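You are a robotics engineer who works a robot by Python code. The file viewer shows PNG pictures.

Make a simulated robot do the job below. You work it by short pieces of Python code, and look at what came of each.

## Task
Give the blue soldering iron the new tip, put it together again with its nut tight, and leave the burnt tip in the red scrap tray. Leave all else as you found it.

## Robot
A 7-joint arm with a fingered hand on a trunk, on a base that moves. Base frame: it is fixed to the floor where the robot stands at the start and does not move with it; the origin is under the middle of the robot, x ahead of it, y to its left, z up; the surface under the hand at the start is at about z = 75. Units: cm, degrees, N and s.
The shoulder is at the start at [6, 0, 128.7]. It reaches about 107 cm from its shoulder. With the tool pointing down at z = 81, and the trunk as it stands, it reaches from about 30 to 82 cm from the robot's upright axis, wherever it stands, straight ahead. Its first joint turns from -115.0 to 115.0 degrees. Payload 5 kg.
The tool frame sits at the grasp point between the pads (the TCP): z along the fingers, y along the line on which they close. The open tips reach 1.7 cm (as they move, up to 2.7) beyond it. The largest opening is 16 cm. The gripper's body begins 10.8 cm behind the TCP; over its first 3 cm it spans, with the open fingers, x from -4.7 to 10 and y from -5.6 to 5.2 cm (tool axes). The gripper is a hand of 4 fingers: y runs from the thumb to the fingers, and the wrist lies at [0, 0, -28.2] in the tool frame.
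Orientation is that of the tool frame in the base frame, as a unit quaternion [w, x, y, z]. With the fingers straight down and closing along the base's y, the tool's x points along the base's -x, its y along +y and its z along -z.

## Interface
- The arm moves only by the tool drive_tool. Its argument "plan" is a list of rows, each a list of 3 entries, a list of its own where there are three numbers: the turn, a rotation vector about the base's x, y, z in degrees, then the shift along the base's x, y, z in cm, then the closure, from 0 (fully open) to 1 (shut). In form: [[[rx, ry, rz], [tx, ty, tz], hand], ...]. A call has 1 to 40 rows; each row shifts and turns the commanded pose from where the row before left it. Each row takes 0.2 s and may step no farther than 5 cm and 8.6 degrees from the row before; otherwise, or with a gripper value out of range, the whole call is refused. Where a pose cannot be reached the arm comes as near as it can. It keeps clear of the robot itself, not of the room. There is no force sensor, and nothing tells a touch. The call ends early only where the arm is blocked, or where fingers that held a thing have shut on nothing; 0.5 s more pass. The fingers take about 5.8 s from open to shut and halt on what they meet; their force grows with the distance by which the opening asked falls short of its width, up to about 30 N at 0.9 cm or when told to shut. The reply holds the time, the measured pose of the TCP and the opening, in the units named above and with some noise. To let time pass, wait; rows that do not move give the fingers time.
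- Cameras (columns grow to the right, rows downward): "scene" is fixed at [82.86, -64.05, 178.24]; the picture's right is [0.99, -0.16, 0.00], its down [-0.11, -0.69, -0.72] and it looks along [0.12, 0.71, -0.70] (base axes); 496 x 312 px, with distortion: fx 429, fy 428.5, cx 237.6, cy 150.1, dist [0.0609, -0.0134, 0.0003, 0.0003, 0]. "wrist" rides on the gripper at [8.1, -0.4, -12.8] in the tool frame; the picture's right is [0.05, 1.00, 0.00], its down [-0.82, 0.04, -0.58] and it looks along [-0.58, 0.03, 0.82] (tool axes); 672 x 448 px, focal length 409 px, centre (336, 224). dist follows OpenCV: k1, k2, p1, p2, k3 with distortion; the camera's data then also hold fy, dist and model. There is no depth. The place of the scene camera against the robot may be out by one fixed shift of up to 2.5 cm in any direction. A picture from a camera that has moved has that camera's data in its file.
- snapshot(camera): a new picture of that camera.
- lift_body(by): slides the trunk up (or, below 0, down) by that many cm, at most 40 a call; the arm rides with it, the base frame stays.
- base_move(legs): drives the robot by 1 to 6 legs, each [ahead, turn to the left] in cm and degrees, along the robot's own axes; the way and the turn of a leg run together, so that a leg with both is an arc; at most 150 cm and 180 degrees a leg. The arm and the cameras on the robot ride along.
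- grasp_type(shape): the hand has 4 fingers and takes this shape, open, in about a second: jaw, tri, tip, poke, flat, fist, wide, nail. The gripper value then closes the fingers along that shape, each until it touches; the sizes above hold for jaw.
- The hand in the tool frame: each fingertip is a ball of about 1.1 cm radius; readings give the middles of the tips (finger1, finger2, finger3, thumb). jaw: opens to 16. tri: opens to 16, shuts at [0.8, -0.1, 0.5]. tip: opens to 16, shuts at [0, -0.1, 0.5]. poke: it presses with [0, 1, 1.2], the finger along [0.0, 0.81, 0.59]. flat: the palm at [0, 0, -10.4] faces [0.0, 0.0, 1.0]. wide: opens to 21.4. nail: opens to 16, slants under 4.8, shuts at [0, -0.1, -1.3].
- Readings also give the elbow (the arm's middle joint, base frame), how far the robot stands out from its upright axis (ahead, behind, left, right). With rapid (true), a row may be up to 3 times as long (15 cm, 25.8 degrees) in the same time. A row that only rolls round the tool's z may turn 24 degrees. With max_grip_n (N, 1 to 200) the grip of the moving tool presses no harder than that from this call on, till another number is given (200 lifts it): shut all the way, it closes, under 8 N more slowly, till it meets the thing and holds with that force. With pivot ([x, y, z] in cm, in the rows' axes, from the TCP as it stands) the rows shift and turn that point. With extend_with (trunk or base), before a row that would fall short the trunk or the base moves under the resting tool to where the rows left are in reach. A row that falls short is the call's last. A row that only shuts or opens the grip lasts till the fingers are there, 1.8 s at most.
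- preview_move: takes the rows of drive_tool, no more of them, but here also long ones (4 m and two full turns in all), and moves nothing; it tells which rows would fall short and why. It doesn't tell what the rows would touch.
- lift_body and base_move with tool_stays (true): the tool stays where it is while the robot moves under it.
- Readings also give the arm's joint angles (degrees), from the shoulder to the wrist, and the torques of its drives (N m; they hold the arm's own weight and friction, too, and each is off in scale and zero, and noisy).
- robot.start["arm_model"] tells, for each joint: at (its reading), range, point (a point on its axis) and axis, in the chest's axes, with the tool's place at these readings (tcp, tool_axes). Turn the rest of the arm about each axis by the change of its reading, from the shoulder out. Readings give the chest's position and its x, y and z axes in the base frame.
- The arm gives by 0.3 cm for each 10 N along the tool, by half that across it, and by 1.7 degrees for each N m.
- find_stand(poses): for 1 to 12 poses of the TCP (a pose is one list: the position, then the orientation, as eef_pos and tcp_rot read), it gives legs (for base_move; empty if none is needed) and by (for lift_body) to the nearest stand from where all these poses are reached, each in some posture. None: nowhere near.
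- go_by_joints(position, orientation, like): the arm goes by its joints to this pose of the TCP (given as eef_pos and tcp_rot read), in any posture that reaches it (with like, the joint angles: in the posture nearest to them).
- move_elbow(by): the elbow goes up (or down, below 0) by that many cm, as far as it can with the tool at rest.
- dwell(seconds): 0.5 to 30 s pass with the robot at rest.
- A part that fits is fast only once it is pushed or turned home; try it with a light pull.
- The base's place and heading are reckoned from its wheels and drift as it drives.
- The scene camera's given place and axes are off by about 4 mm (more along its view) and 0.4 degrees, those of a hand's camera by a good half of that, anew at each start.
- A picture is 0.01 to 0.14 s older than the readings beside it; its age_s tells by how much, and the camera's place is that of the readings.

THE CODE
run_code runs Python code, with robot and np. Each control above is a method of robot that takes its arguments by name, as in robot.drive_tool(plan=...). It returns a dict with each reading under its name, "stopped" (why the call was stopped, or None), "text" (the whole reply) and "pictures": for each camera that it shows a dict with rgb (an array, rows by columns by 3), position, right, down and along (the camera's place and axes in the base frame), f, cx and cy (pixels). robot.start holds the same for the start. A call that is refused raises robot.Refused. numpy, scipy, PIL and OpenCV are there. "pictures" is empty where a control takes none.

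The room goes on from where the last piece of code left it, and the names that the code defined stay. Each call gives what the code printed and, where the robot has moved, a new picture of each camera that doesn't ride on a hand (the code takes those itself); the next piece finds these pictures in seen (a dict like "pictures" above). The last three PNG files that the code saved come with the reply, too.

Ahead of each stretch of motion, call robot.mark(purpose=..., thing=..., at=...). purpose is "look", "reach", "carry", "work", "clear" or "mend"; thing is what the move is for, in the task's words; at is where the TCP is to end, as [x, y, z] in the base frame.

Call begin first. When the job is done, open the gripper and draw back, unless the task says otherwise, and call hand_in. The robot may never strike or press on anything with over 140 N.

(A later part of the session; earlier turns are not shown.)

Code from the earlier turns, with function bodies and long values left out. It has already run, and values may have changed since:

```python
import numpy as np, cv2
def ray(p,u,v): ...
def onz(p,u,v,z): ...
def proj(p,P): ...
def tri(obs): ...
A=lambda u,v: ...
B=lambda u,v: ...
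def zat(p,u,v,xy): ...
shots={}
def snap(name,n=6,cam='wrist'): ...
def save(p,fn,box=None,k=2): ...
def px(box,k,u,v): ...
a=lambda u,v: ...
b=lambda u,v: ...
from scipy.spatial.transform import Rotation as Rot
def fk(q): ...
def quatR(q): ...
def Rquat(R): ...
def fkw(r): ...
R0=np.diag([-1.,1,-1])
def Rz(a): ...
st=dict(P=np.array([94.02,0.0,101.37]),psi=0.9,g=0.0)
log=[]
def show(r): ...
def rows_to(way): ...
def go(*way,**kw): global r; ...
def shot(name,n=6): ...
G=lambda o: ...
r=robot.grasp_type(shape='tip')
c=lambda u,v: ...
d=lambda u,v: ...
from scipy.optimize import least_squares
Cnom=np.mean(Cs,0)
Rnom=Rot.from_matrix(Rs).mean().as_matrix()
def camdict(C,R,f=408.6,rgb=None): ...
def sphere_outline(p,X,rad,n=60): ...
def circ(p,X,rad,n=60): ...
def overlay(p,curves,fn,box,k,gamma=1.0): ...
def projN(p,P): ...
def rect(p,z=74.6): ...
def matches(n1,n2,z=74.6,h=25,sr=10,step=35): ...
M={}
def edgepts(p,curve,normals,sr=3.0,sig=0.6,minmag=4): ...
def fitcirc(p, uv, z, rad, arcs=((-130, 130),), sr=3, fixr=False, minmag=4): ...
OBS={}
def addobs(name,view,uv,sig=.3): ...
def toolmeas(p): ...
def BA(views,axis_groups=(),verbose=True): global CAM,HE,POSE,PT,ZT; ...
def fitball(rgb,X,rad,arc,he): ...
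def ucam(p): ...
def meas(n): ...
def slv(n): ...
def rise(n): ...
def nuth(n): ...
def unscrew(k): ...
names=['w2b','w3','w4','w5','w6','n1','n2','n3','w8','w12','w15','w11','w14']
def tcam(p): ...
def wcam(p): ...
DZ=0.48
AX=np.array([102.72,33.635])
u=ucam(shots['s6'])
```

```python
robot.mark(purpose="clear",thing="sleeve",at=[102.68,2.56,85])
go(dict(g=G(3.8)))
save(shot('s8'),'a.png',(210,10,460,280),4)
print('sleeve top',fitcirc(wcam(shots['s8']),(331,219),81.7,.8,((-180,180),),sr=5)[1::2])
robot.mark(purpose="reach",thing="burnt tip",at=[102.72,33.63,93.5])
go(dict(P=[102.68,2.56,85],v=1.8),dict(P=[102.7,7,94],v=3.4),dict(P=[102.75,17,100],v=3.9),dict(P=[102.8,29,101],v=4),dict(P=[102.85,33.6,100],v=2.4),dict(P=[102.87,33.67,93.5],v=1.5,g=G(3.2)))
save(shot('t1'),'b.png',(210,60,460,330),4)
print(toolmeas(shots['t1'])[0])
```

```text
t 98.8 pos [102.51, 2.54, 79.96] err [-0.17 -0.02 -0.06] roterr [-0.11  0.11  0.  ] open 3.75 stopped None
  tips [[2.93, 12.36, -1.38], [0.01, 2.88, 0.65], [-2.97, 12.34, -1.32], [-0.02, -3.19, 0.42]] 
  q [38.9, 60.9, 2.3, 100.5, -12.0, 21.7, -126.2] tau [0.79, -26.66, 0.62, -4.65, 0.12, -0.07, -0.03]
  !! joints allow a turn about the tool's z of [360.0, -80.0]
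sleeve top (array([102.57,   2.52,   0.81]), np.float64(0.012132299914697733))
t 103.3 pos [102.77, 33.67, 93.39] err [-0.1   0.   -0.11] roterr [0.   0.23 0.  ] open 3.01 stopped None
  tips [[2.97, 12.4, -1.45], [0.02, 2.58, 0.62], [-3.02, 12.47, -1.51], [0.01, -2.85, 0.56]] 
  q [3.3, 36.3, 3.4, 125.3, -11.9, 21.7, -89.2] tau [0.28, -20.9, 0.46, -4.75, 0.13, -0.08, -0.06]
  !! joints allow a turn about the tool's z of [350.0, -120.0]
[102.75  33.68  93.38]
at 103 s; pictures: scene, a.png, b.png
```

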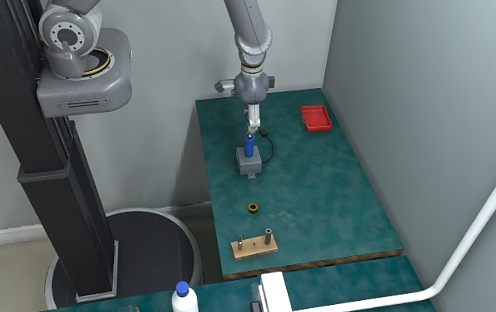

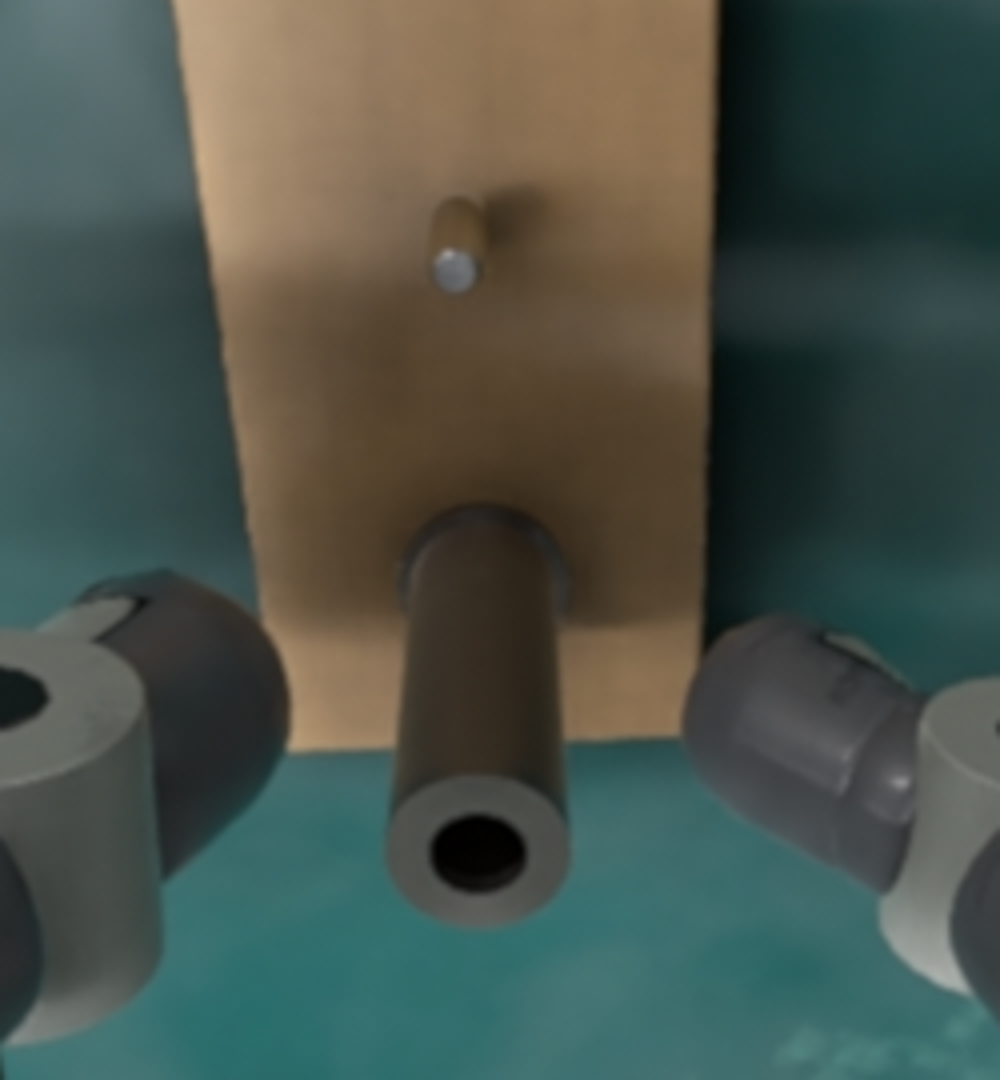

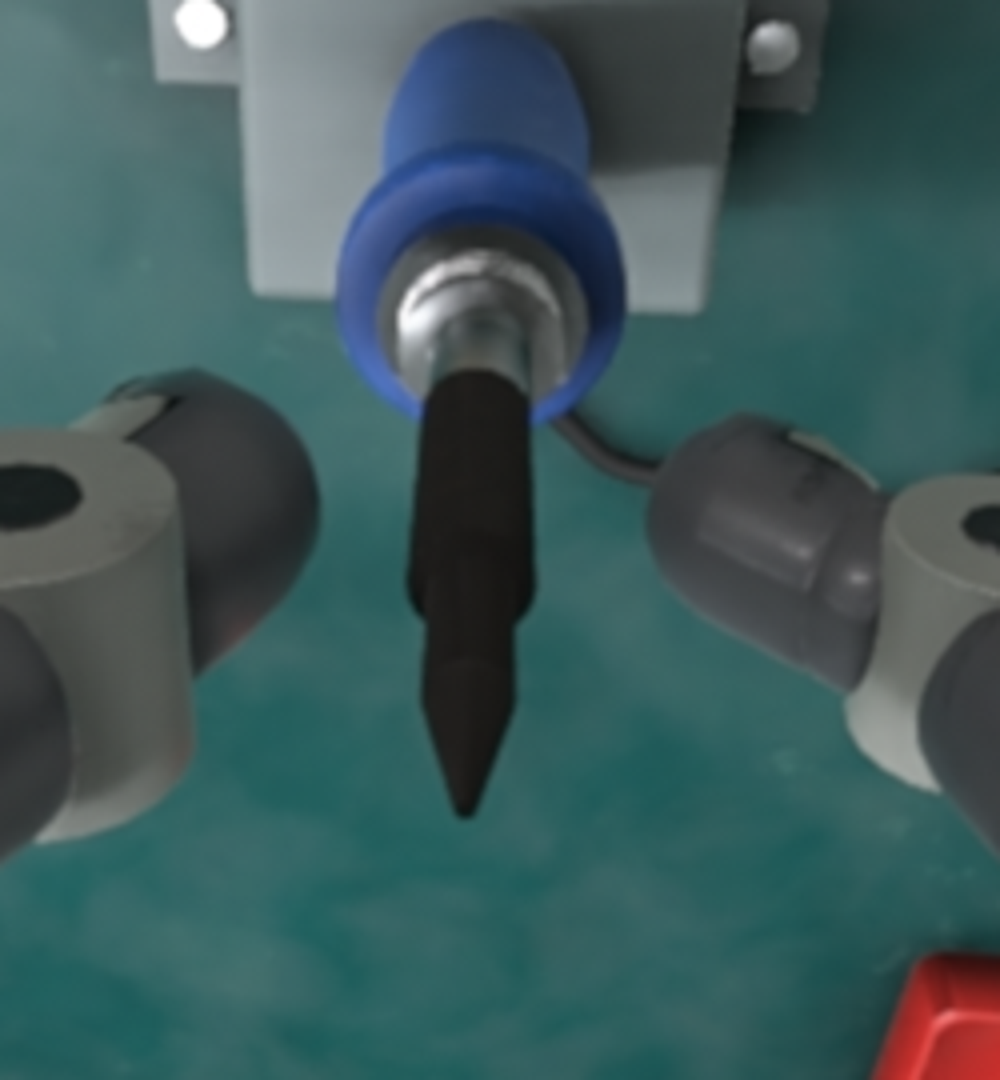

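```python
u=ucam(shots['t1']);X=onz(u,*px((210,60),4,465,809),96.84+DZ-93.4);print('tip top',X)
print('shoulder',zat(u,*px((210,60),4,471,582),X[:2]),'bottom',zat(u,*px((210,60),4,477,369),X[:2]-[.6,0]))
print('flange',fitcirc(u,(330,135),87.6-93.4,1.8,((-130,-55),(55,125)),sr=5)[1::2])
assert abs(X[0])<.12
go(dict(g=1.0),max_grip_n=12)
save(shot('t2'),'a.png',(210,60,460,330),4)
robot.mark(purpose="work",thing="burnt tip (pull it off the heater)",at=[102.75,33.63,99])
go(dict(d=[0,0,1.5],v=.4))
save(shot('t3'),'b.png',(210,60,460,330),4)
```

```text
tip top [-0.03 -0.13  3.92]
shoulder [-0.03 -0.13  0.77] bottom [-0.63 -0.14 -2.41]
flange (array([ 0.07, -0.1 ,  1.82]), np.float64(0.01872236885482423))
t 105.0 pos [102.79, 33.52, 93.37] err [-0.08 -0.15 -0.13] roterr [0.   0.11 0.  ] open 0.73 stopped None
  tips [[3.05, 11.16, -0.51], [0.01, 1.28, 0.65], [-3.02, 10.69, -0.11], [-0.08, -1.59, 0.47]] 
  q [3.4, 36.2, 3.4, 125.3, -11.9, 21.7, -89.2] tau [0.34, -20.78, 0.97, -4.35, 0.29, -0.07, 0.0]
  !! joints allow a turn about the tool's z of [350.0, -120.0]
t 106.1 pos [102.8, 33.6, 94.96] err [-0.07 -0.07 -0.04] roterr [0.   0.11 0.  ] open 0.74 stopped None
  tips [[3.01, 9.57, 0.36], [-0.03, 1.41, 0.59], [-3.0, 10.28, 0.19], [-0.08, -1.59, 0.47]] 
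  q [2.9, 33.8, 2.8, 125.8, -10.7, 23.9, -91.4] tau [0.74, -19.88, 0.15, -5.23, 0.07, -0.02, -0.05]
  !! joints allow a turn about the tool's z of [350.0, -120.0]
at 106 s; pictures: scene, a.png, b.png
```

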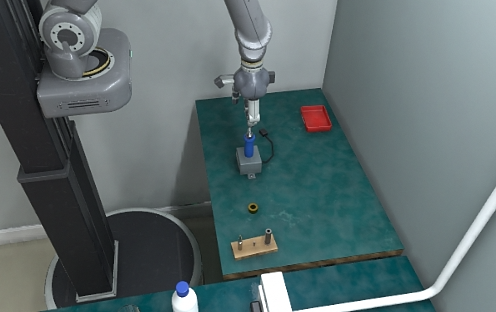

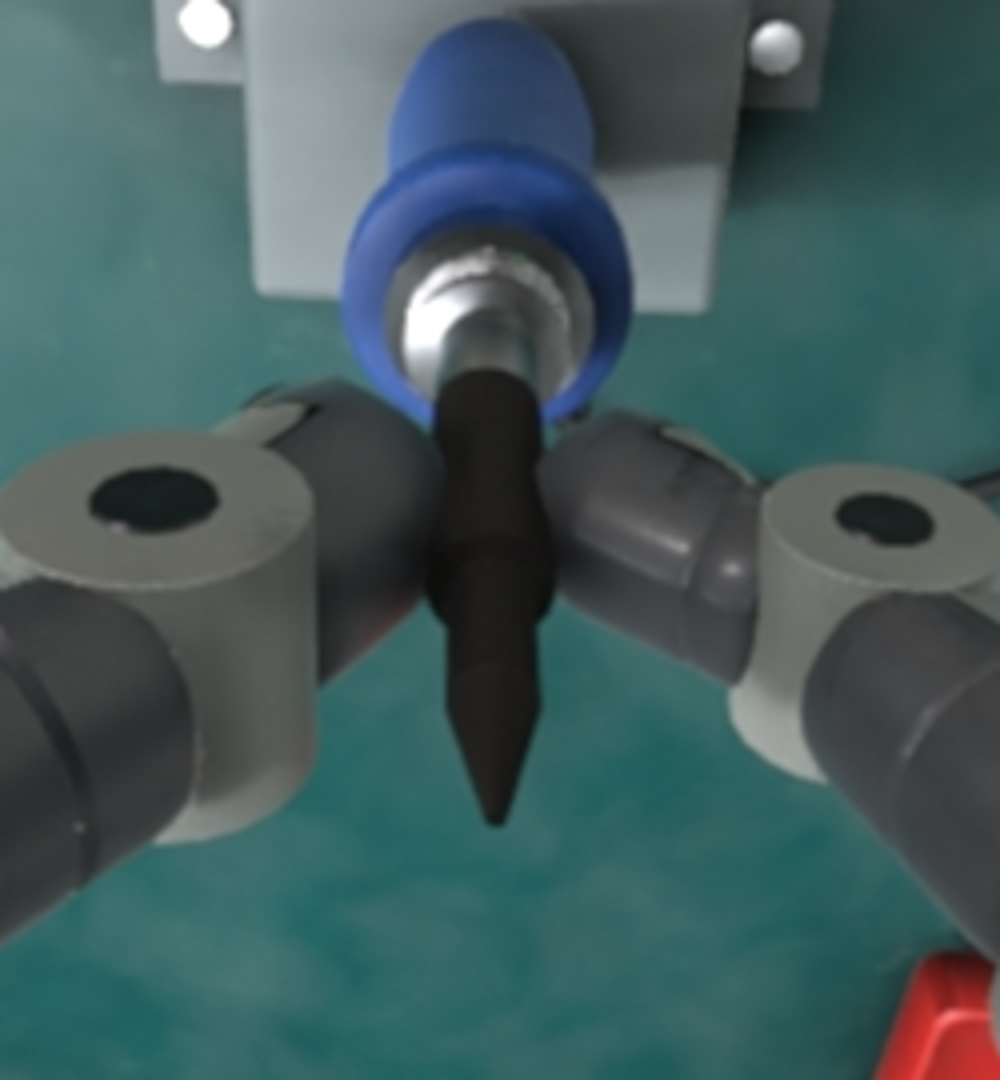

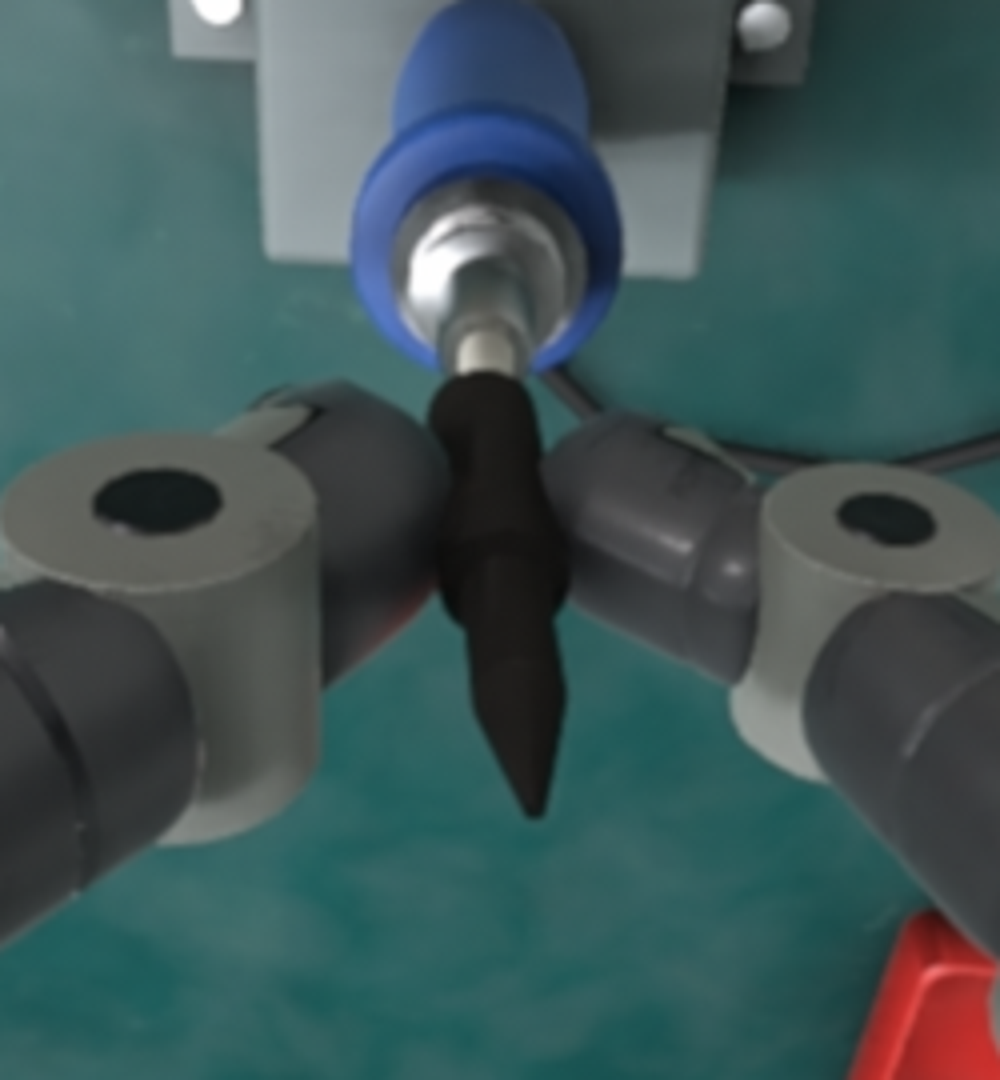

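```python
go(dict(d=[0,0.05,1.6],v=.4),dict(d=[0,0,2.2],v=.8))
save(shot('t4'),'b.png',(260,60,400,290),6)
```

```text
t 108.2 pos [102.91, 33.68, 98.67] err [ 0.04 -0.04 -0.13] roterr [0.   0.11 0.  ] open 0.73 stopped None
  tips [[3.01, 9.51, 0.43], [-0.03, 1.41, 0.59], [-3.0, 10.28, 0.19], [-0.08, -1.59, 0.47]] 
  q [3.6, 28.5, 3.7, 126.3, -11.7, 29.5, -93.1] tau [0.4, -20.1, -0.25, -4.86, -0.05, -0.08, -0.04]
  !! joints allow a turn about the tool's z of [360.0, -120.0]
at 108 s; pictures: scene, b.png
```

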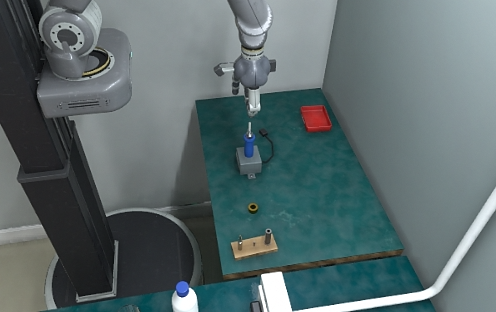

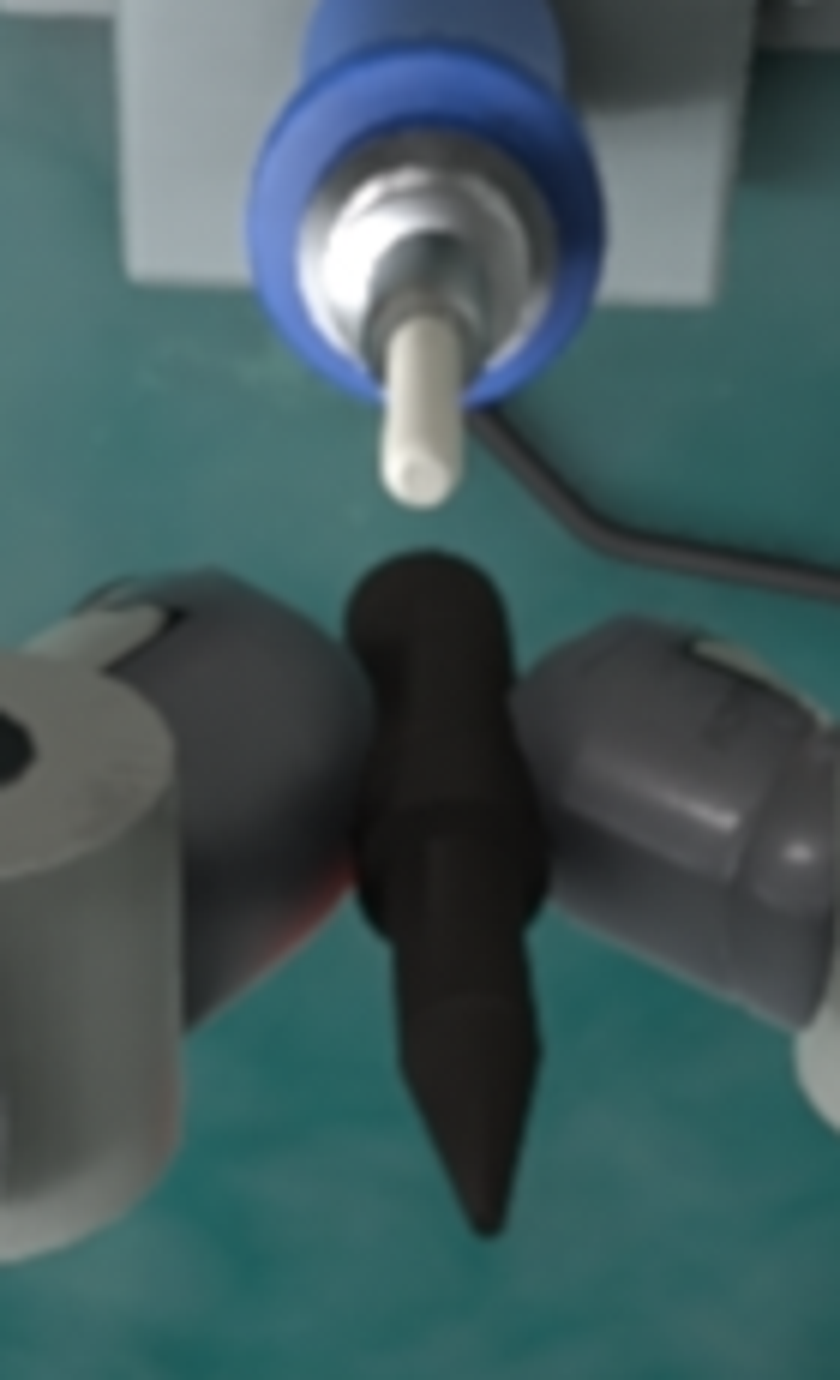

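```python
u=ucam(shots['t4']);P4=toolmeas(shots['t4'])[0];print(P4)
fl=fitcirc(u,px((260,60),6,427,228),87.6-P4[2],1.8,((-150,-55),(55,150)),sr=4);print('flange',fl[1::2])
wc=wcam(shots['t4'])
print('heater top',zat(wc,*px((260,60),6,421,479),AX),'ledge',zat(wc,*px((260,60),6,425,350),AX))
print(fitcirc(wc,px((260,60),6,421,465),93.5,.34,((-180,-90),(90,180)),sr=2)[1::2])
q=snap('sx',cam='scene');save(q,'a.png',(290,95,345,140),18)
save(shots['s5'],'b.png')
```

```text
[102.78  33.7   98.73]
flange (array([-0.  , -0.1 ,  1.81]), np.float64(0.01452652217204851))
heater top [102.72  33.59  93.72] ledge [102.72  33.6   90.91]
(array([102.77,  33.57,   0.28]), np.float64(0.005377877026199616))
at 108 s; pictures: a.png, b.png
```

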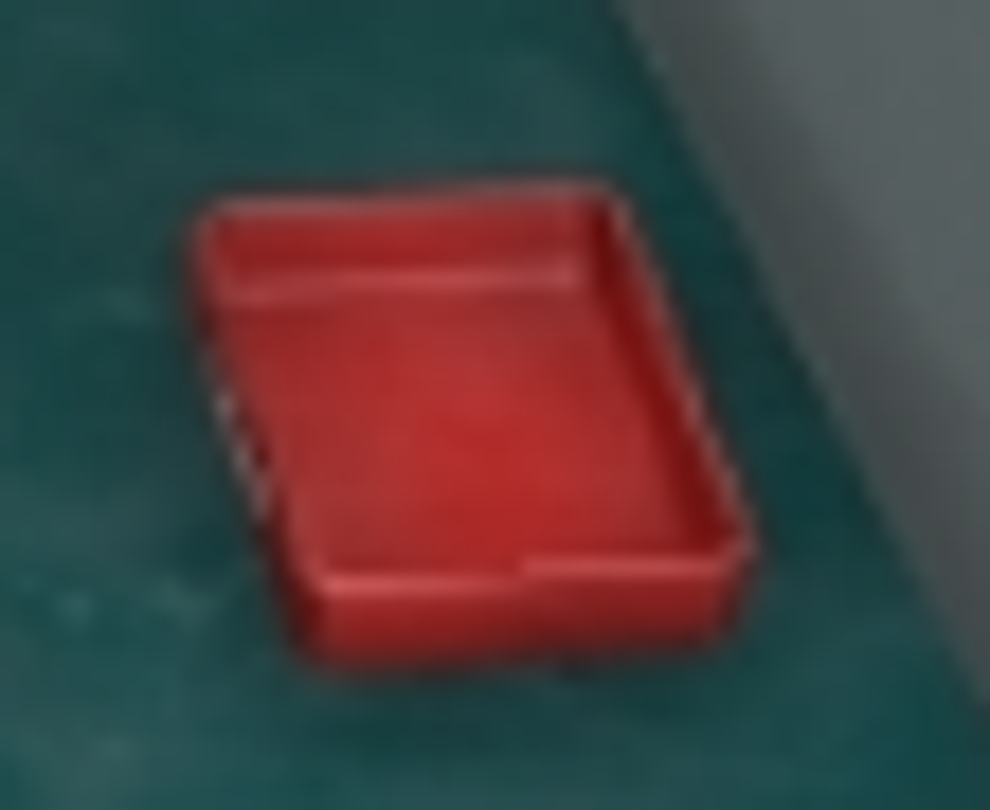

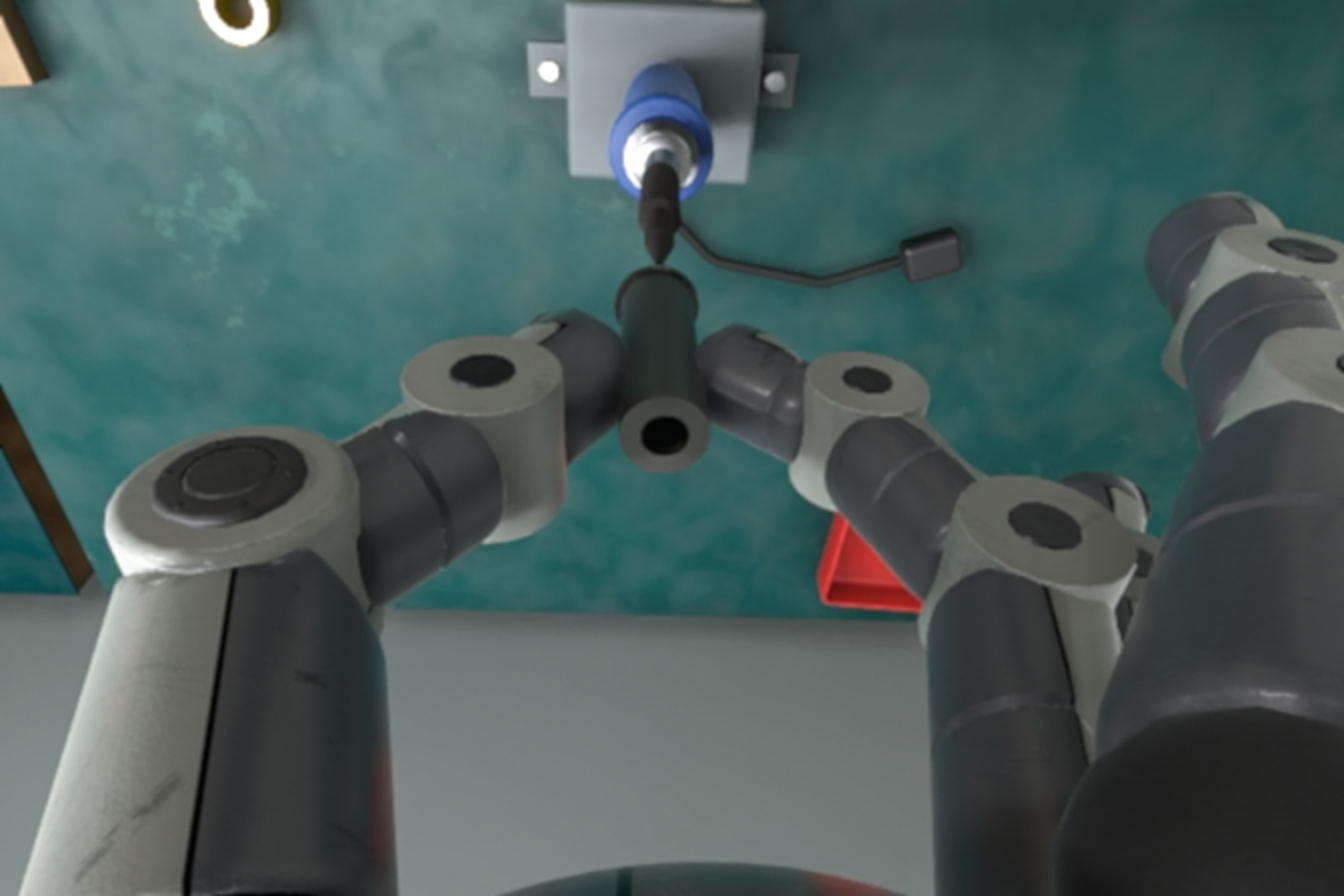

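```python
T=lambda u_,v_:px((290,95),18,u_,v_)
bb=onz(q,*T(520,658),75);print(bb,zat(q,*T(525,575),bb[:2]))
for c_ in [(195,205),(612,186),(755,562),(315,588)]: print(onz(q,*T(*c_),77.3))
wc=wcam(shots['s5']);print(onz(wc,820/2,604/2,77.3),onz(wc,700/2,614/2,75))
print(robot.preview_move(plan=[[[0,-22,0],[28,17,-13],1],[[0,0,0],[0,0,-7.5],1]])['text'])
```

```text
[130.79  46.21  75.  ] [130.62  46.28  77.17]
[127.27  58.71  77.3 ]
[136.05  57.88  77.3 ]
[135.17  45.76  77.3 ]
[126.35  46.44  77.3 ]
[134.87  45.85  77.3 ] [138.67  38.05  75.  ]
every row is in reach
fingertips at the last pose, as now bent (base frame): [[128.1, 60.2, 76.8], [131.0, 52.1, 77.7], [133.6, 61.0, 79.2], [130.9, 49.1, 77.9]]
at 108 s; pictures: scene
```

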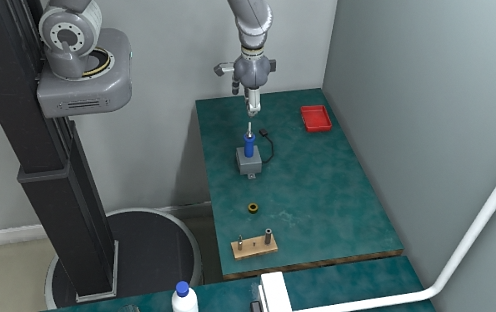

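```python
st.setdefault('tilt',0.);st.setdefault('roll',0.)
def Rof(a): return Rot.from_euler('ZYX',a,degrees=True).as_matrix()@R0
def show(r):
    R=quatR(r['tcp_rot']); e=Rot.from_matrix(R@Rof([st['psi'],st['tilt'],st['roll']]).T).as_rotvec(degrees=True)
    print('t',r['time_s'],'pos',r['eef_pos'],'err',np.array(r['eef_pos'])-st['P'],'roterr',e,'open',r['opening'],'stopped',r['stopped'])
    print('  tips',r['fingertips'],'\n  q',r['joint angles'],'tau',r['joint torques'])
    extra=[k for k in r if k not in ('stopped','text','time_s','eef_pos','tcp_rot','opening','shape','fingertips','joint angles','joint torques','elbow','trunk travel left (down, up)','robot x, y, heading','stands out','chest position','chest axes','pictures',"joints allow a turn about the tool's z of")]
    for k in extra: print('  !!',k,r[k])
def rows_to(way):
    P,a,g=st['P'].copy(),np.array([st['psi'],st['tilt'],st['roll']],float),st['g'];rows=[]
    for wp in way:
        P1=np.array(wp.get('P',P),float)+np.array(wp.get('d',[0,0,0]));a1=np.array([wp.get('psi',a[0]),wp.get('tilt',a[1]),wp.get('roll',a[2])],float);g1=wp.get('g',g)
        n=max(wp.get('n',1),int(np.ceil(np.linalg.norm(P1-P)/wp.get('v',3.0)-1e-9)),int(np.ceil(np.linalg.norm(a1-a)/wp.get('w',8.3)-1e-9)))
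        for i in range(n):
            rv=Rot.from_matrix(Rof(a+(a1-a)*(i+1)/n)@Rof(a+(a1-a)*i/n).T).as_rotvec(degrees=True)
            rows.append([[float(round(x,6)) for x in rv],[float(x) for x in (P1-P)/n],float(np.clip(g+(g1-g)*(i+1)/n,0,1))])
        P,a,g=P1,a1,g1
    return rows,P,a,g
def go(*way,**kw):
    global r
    rows,P,a,g=rows_to(way)
    r=robot.drive_tool(plan=rows,**kw)
    st.update(P=P,psi=a[0],tilt=a[1],roll=a[2],g=g); log.append((dict(st),{k:v for k,v in r.items() if k!='pictures'})); show(r)
    return r
robot.mark(purpose="carry",thing="burnt tip to the red scrap tray",at=[131.2,54,77.9])
way=[dict(P=[106,36,98.8],psi=6,tilt=-2,v=2),dict(P=[120,46,95],psi=34,tilt=-14,v=3.6),dict(P=[129,52.5,87],psi=52,tilt=-21,v=3.4),dict(P=[131.2,54,81.5],psi=55,tilt=-22,v=2)]
print(robot.preview_move(plan=rows_to(way)[0])['text'])
go(*way)
save(shot('t5'),'b.png')
```

```text
every row is in reach
fingertips at the last pose, as now bent (base frame): [[121.8, 57.3, 80.0], [130.1, 55.0, 80.9], [124.3, 62.2, 82.4], [132.5, 53.2, 81.1]]
t 112.0 pos [131.1, 53.78, 81.44] err [-0.1  -0.22 -0.06] roterr [ 0.13 -0.02 -0.03] open 0.73 stopped None
  tips [[3.01, 9.51, 0.43], [-0.03, 1.41, 0.59], [-3.0, 10.28, 0.19], [-0.08, -1.59, 0.47]] 
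  q [6.4, 76.9, 27.3, 69.0, -27.5, 27.8, -135.9] tau [0.76, -30.45, 6.42, -6.62, 0.29, -0.36, 0.01]
at 112 s; pictures: scene, b.png
```

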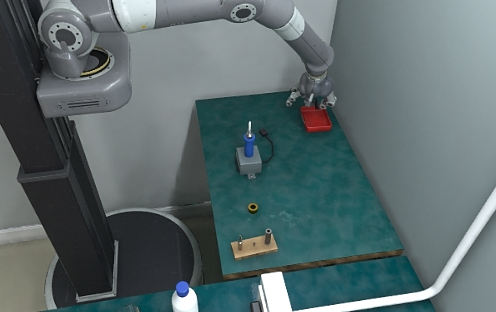

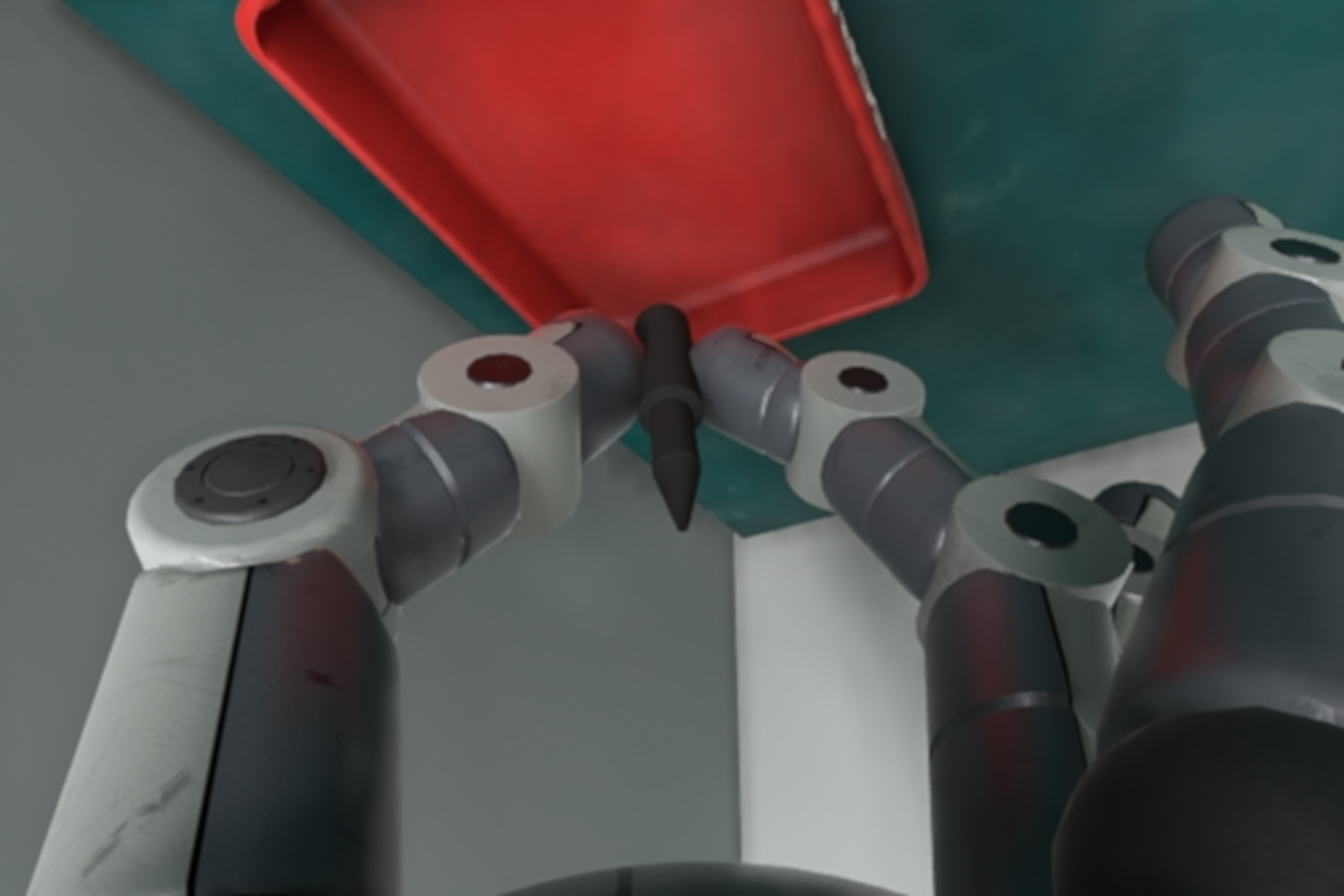

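```python
wc=wcam(shots['t5'])
print([onz(wc,u_/2,v_/2,77.2) for u_,v_ in [(235,25),(925,290),(520,315),(830,20)]],onz(wc,150,95,75))
go(dict(P=[131.1,54,78.0],v=.9))
robot.mark(purpose="clear",thing="burnt tip",at=[129,52,86])
go(dict(g=G(2.6)))
save(shot('t6'),'b.png')
```

```text
[array([134.84,  46.01,  77.2 ]), array([126.82,  58.42,  77.2 ]), array([135.55,  54.17,  77.2 ]), array([126.16,  51.25,  77.2 ])] [139.    49.74  75.  ]
t 113.2 pos [130.95, 54.03, 77.93] err [-0.15  0.03 -0.07] roterr [ 0.13 -0.02 -0.03] open 0.73 stopped None
  tips [[3.01, 9.51, 0.43], [-0.03, 1.41, 0.59], [-3.0, 10.28, 0.19], [-0.08, -1.59, 0.47]] 
  q [5.7, 81.3, 27.2, 65.4, -28.0, 26.9, -136.4] tau [1.47, -31.04, 5.94, -6.86, 0.4, -0.53, 0.16]
t 114.7 pos [130.95, 54.03, 77.94] err [-0.15  0.03 -0.06] roterr [ 0.13 -0.02 -0.03] open 2.51 stopped None
  tips [[3.04, 12.41, -1.37], [-0.03, 2.26, 0.6], [-3.04, 12.23, -1.19], [-0.05, -2.64, 0.35]] 
  q [5.7, 81.3, 27.2, 65.4, -28.0, 26.9, -136.3] tau [0.57, -30.06, 6.16, -6.26, 0.39, -0.43, 0.08]
at 115 s; pictures: scene, b.png
```

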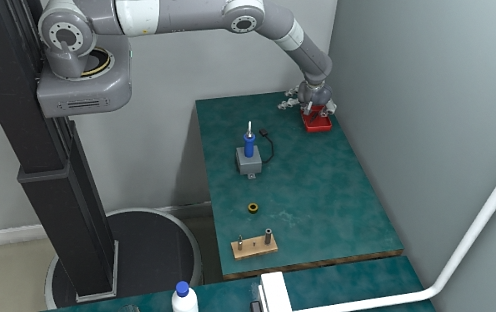

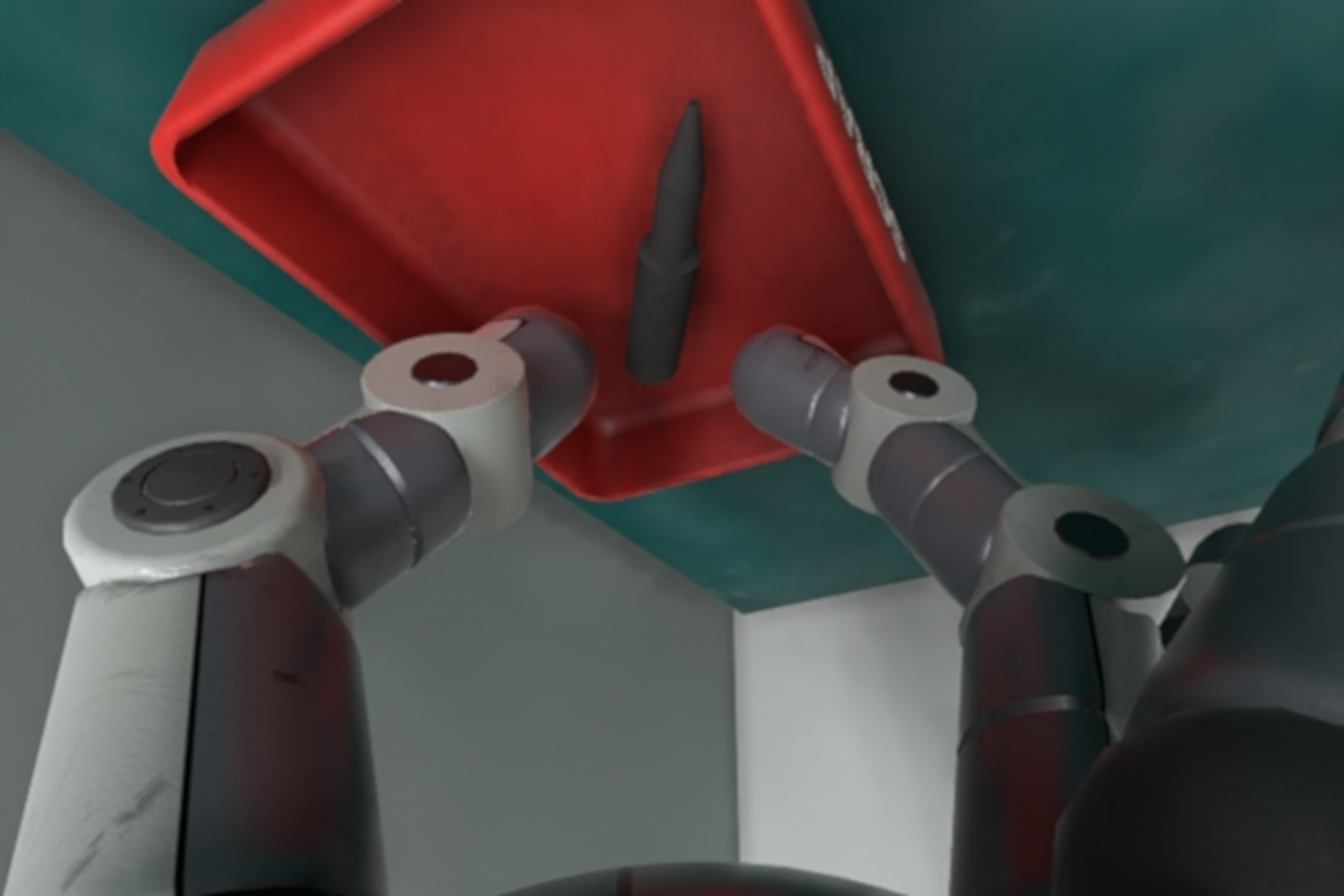

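```python
robot.mark(purpose="reach",thing="new tip",at=[94.6,1.63,78.9])
way=[dict(P=[130.6,53.3,82],v=2),dict(P=[128,50,89],psi=45,tilt=-18,v=4,g=G(3.4)),dict(P=[120,39,96],psi=24,tilt=-10,v=4),dict(P=[106,17,98],psi=2,tilt=-1,roll=3,v=4.4),dict(P=[97,4.5,91],psi=0,tilt=0,roll=4,v=3.6),dict(P=[94.7,1.63,86],v=2.2)]
go(*way)
save(shot('k1'),'a.png',(260,60,400,290),6)
print(toolmeas(shots['k1'])[0])
```

```text
t 120.0 pos [94.72, 1.56, 85.86] err [ 0.02 -0.07 -0.14] roterr [ 0.13 -0.12  0.23] open 3.23 stopped None
  tips [[3.04, 12.41, -1.37], [0.06, 2.7, 0.51], [-2.92, 12.16, -1.3], [0.02, -2.97, 0.37]] 
  q [52.3, 50.9, 7.5, 111.9, -14.1, 23.8, -135.1] tau [0.99, -24.31, 1.32, -3.91, 0.0, -0.09, 0.1]
[94.64  1.52 85.83]
at 120 s; pictures: scene, a.png
```

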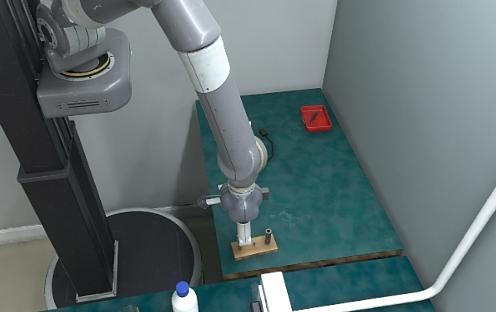

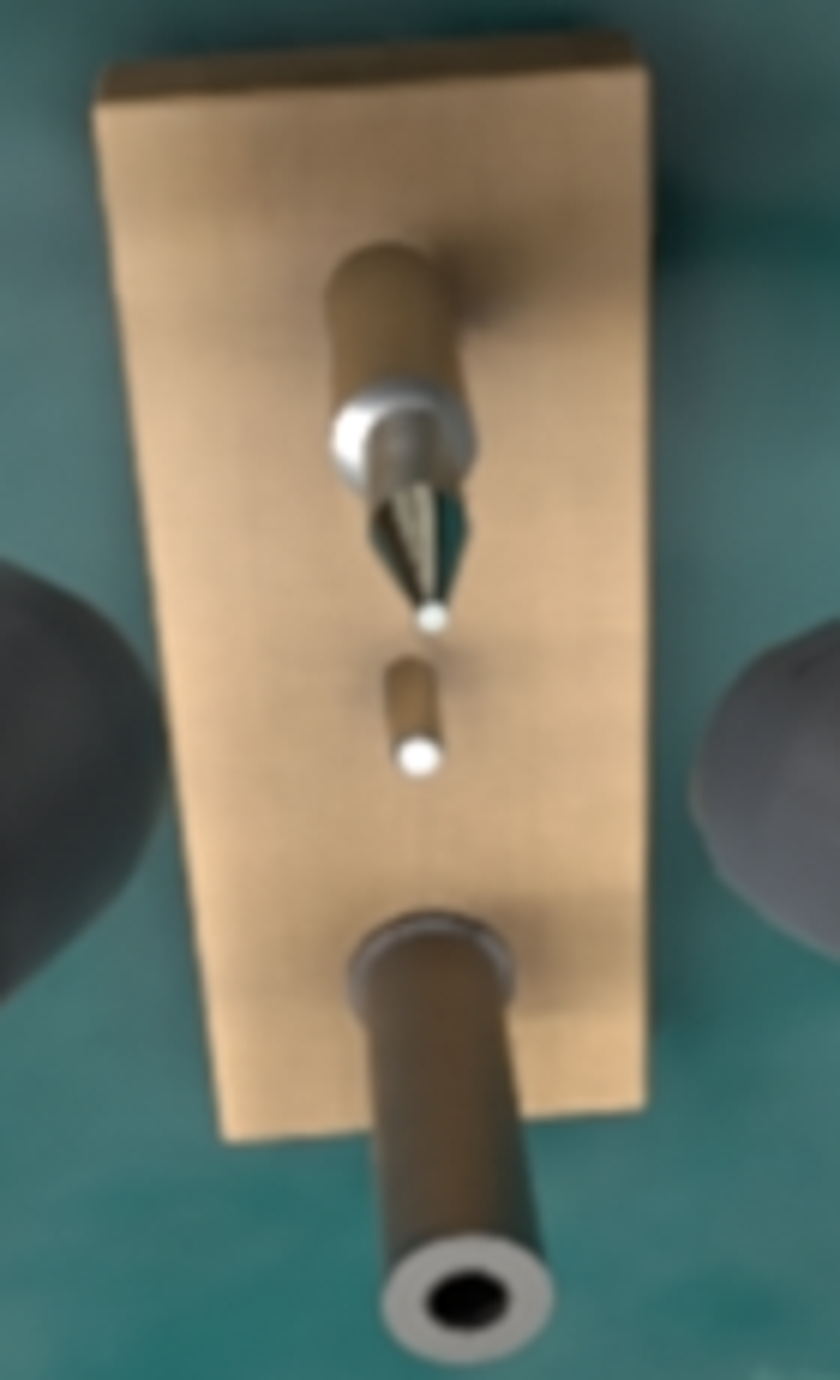

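```python
for n,q_ in dict(tiptop=(431,617),shoulder=(404,444),peg2=(419,757),c1=(93,106),c2=(649,66),c3=(648,1106),c4=(222,1143)).items(): addobs(n,'k1',px((260,60),6,*q_),.35)
names.append('k1');BA(names,[('nuttop','sltop','oldtip'),('shoulder','tiptop')],verbose=False)
print(HE[0]-Cnom,[(n,PT[n]+[0,0,DZ]) for n in ('tiptop','shoulder','c1','c2','sltop')],POSE['k1'][0]-st['P'])
tgt=PT['shoulder'][:2]-(POSE['k1'][0]-st['P'])[:2]
go(dict(P=[tgt[0],tgt[1],78.95],v=1.3))
save(shot('k2'),'a.png',(260,60,400,290),6)
print(toolmeas(shots['k2'])[0])
```

```text
[-0.    0.04 -0.13] [('tiptop', array([94.69,  1.69, 82.97])), ('shoulder', array([94.69,  1.68, 79.82])), ('c1', array([92.93, -0.99, 76.62])), ('c2', array([92.45,  3.97, 76.48])), ('sltop', array([102.72,  33.64,  94.78]))] [-0.13 -0.17 -0.25]
t 121.6 pos [94.63, 1.71, 78.79] err [-0.19 -0.14 -0.16] roterr [ 0.13 -0.12  0.23] open 3.23 stopped None
  tips [[3.04, 12.41, -1.37], [0.06, 2.7, 0.51], [-2.92, 12.16, -1.3], [0.02, -2.97, 0.37]] 
  q [51.1, 60.3, 6.3, 107.6, -14.2, 17.8, -132.2] tau [-0.01, -25.29, 1.11, -3.19, 0.21, -0.1, -0.01]
[94.59  1.81 78.78]
at 122 s; pictures: scene, a.png
```

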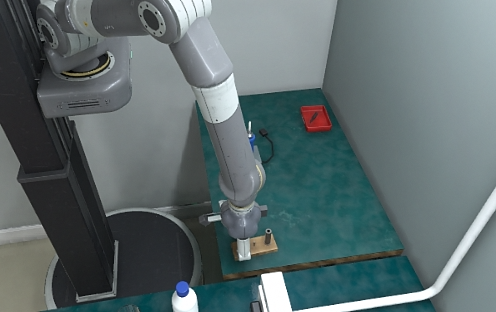

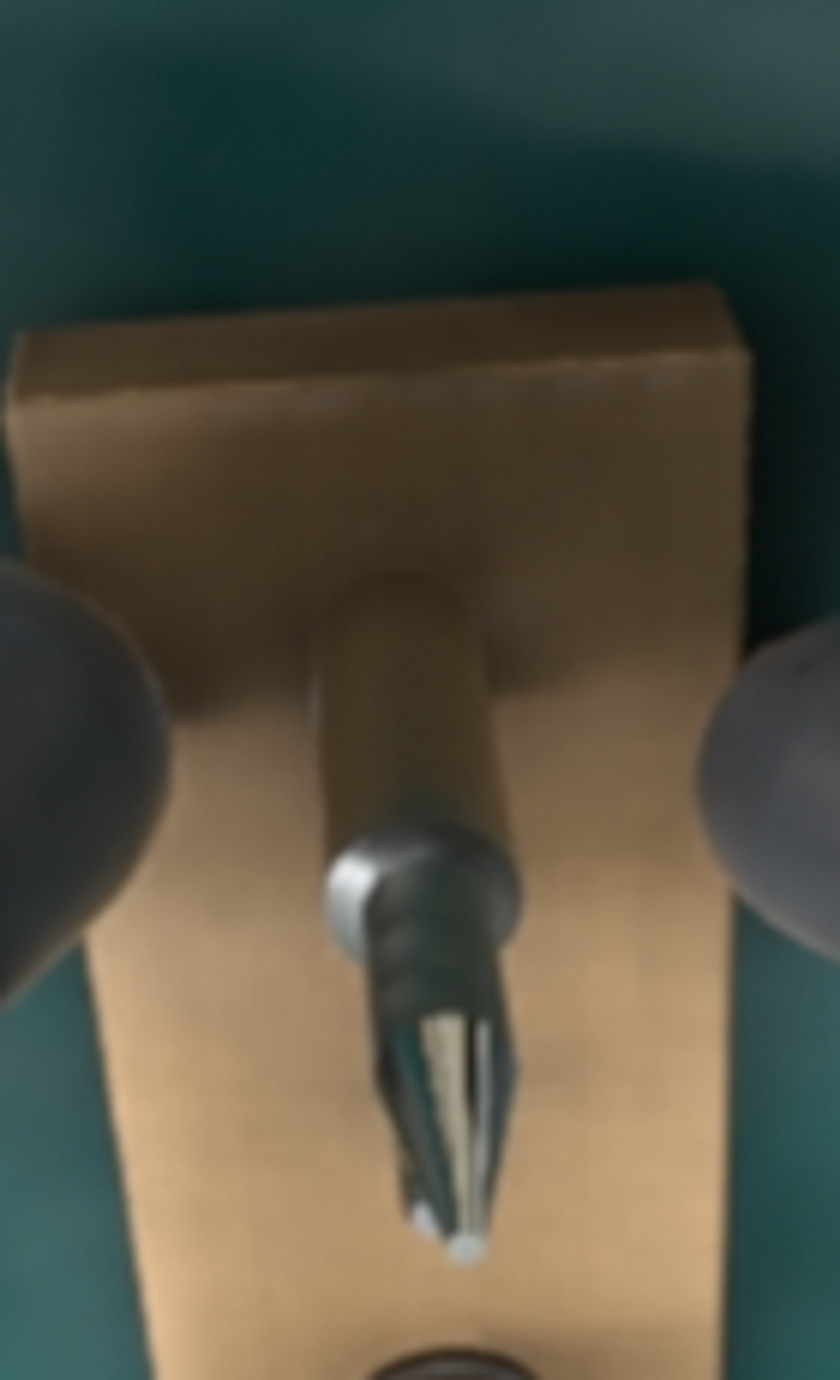

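```python
def BA(views,axis_groups=(),verbose=True):
    global HE,CAM,PT,ZT,POSE
    meas={v:toolmeas(shots[v]) for v in views}
    pn=[n for n in OBS if sum(v in views for v in OBS[n])>=2]
    x0=np.r_[0,0,-.47,0,0,0,74.95,0,np.zeros(6*len(views)),np.concatenate([tri([ray(shots[v],*o[0]) for v,o in OBS[n].items() if v in views])[0]+[0,0,.47] for n in pn])]
    MM={k:(np.array([m[0] for m in v]),np.array([m[1] for m in v])) for k,v in M.items() if v and k[0] in views and k[1] in views}
    def unpack(x):
        C=Cnom+x[:3];Rc=Rot.from_rotvec(x[3:6],degrees=True).as_matrix()@Rnom;cams={};poses={}
        for i,v in enumerate(views):
            e=x[8+6*i:14+6*i];P=meas[v][0]+e[:3];R=Rot.from_rotvec(e[3:],degrees=True).as_matrix()@meas[v][1]
            cams[v]=camdict(P+R@C,R@Rc,408.6+x[7],shots[v]['rgb']);poses[v]=(P,R)
        return (C,Rc,408.6+x[7]),cams,dict(zip(pn,x[8+6*len(views):].reshape(-1,3))),poses
    def onzN(p,uv,z):
        d_=p['along']+((uv[:,:1]-336)*p['right']+(uv[:,1:]-224)*p['down'])/p['f'];return p['position']+d_*(z-p['position'][2])/d_[:,2:]
    def fun(x):
        he,cams,pts,_=unpack(x);out=[x[:2]/.25,[(x[2]+.47)/.01],x[3:6]/.25,[x[7]/1.0]]
        e=x[8:8+6*len(views)].reshape(-1,6);out+=[(e[:,:3]/.055).ravel(),(e[:,3:]/.07).ravel()]
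        for n in pn:
            for v,(uv,sg) in OBS[n].items():
                if v in views: out.append((proj(cams[v],pts[n])-uv)/sg)
        for (v1,v2),(u1,u2) in MM.items():
            out.append(((onzN(cams[v1],u1,x[6])-onzN(cams[v2],u2,x[6]))[:,:2]/.03).ravel())
        for g in axis_groups:
            g=[n for n in g if n in pts]
            for n in g[1:]: out.append((pts[n][:2]-pts[g[0]][:2])/.02)
        return np.concatenate(out)
    f=least_squares(fun,x0,loss='soft_l1',f_scale=2);sd=np.sqrt(np.diag(np.linalg.inv(f.jac.T@f.jac)))
    HE,CAM,PT,POSE=unpack(f.x);ZT=f.x[6]
    if verbose:
        print('he',f.x[:8],'sd',sd[:8],'rms',np.sqrt(np.mean(f.fun**2)))
        for i,n in enumerate(pn): print(n,PT[n],sd[8+6*len(views)+3*i:][:3])
DZ=0
for n,q_ in dict(tiptop=(466,1247),shoulder=(424,899),c1=(5,404),c2=(753,348)).items(): addobs(n,'k2',px((260,60),6,*q_),.35)
names.append('k2');BA(names,[('nuttop','sltop','oldtip'),('shoulder','tiptop')])
P,R=POSE['k2'];pinch=P+R@[0,-0.02,0.5];print('tool',P,'pinch',pinch,'tip-pinch',PT['shoulder']-pinch)
print('bottom',zat(CAM['k2'],*px((260,60),6,400,570),PT['shoulder'][:2]-[.58,0]))
```

```text
he [-0.    0.04 -0.47 -0.15 -0.12 -0.03 75.   -0.04] sd [0.04 0.03 0.01 0.04 0.06 0.1  0.07 0.66] rms 0.6432582709187481
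tiptop [94.67  1.69 82.82] [0.04 0.03 0.06]
shoulder [94.67  1.68 79.68] [0.04 0.03 0.06]
bot [94.63  1.71 76.46] [0.05 0.05 0.08]
peg2 [98.65  2.1  78.01] [0.04 0.04 0.07]
peg3 [102.64   2.49  77.97] [0.04 0.05 0.08]
c1 [92.92 -0.98 76.47] [0.05 0.04 0.11]
c2 [92.44  3.98 76.35] [0.04 0.03 0.07]
c3 [104.39   5.2   76.35] [0.04 0.04 0.07]
c4 [104.89   0.19  76.34] [0.05 0.04 0.08]
nuttop [102.72  33.63  90.18] [0.02 0.03 0.07]
sltop [102.72  33.64  94.64] [0.02 0.02 0.05]
oldtip [102.71  33.62  97.34] [0.02 0.03 0.05]
tool [94.6   1.76 78.79] pinch [94.6   1.78 78.29] tip-pinch [ 0.07 -0.1   1.39]
bottom [94.09  1.69 76.4 ]
at 122 s; pictures: none, as the robot has not moved
```

```python
go(dict(d=[0.08,-0.09,0],g=G(2.6)),dict(g=1.0),max_grip_n=12)
save(shot('k3'),'a.png',(260,60,400,290),6)
robot.mark(purpose="carry",thing="new tip onto the heater",at=[102.72,33.63,93.4])
go(dict(d=[0,0,2.4],v=.5),dict(d=[0,0,2.0],v=1))
save(shot('k4'),'b.png',(260,60,400,290),6)
```

```text
t 123.6 pos [94.81, 1.69, 78.89] err [-0.09 -0.07 -0.06] roterr [ 0.13 -0.12  0.11] open 0.69 stopped None
  tips [[2.98, 10.83, -0.3], [0.0, 1.35, 0.63], [-2.97, 10.86, -0.19], [-0.07, -1.64, 0.35]] 
  q [51.0, 60.4, 6.3, 107.3, -14.2, 17.9, -132.2] tau [0.55, -25.72, 1.48, -3.03, 0.16, 0.01, 0.06]
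t 125.5 pos [94.8, 1.76, 83.21] err [-0.1  -0.   -0.14] roterr [ 0.13 -0.23  0.11] open 0.69 stopped None
  tips [[2.96, 9.81, 0.41], [0.0, 1.35, 0.63], [-3.04, 10.41, 0.1], [-0.07, -1.64, 0.35]] 
  q [51.8, 54.1, 7.4, 110.8, -15.1, 21.3, -132.7] tau [0.16, -24.43, 1.88, -4.18, -0.03, 0.0, -0.11]
at 125 s; pictures: scene, a.png, b.png
```

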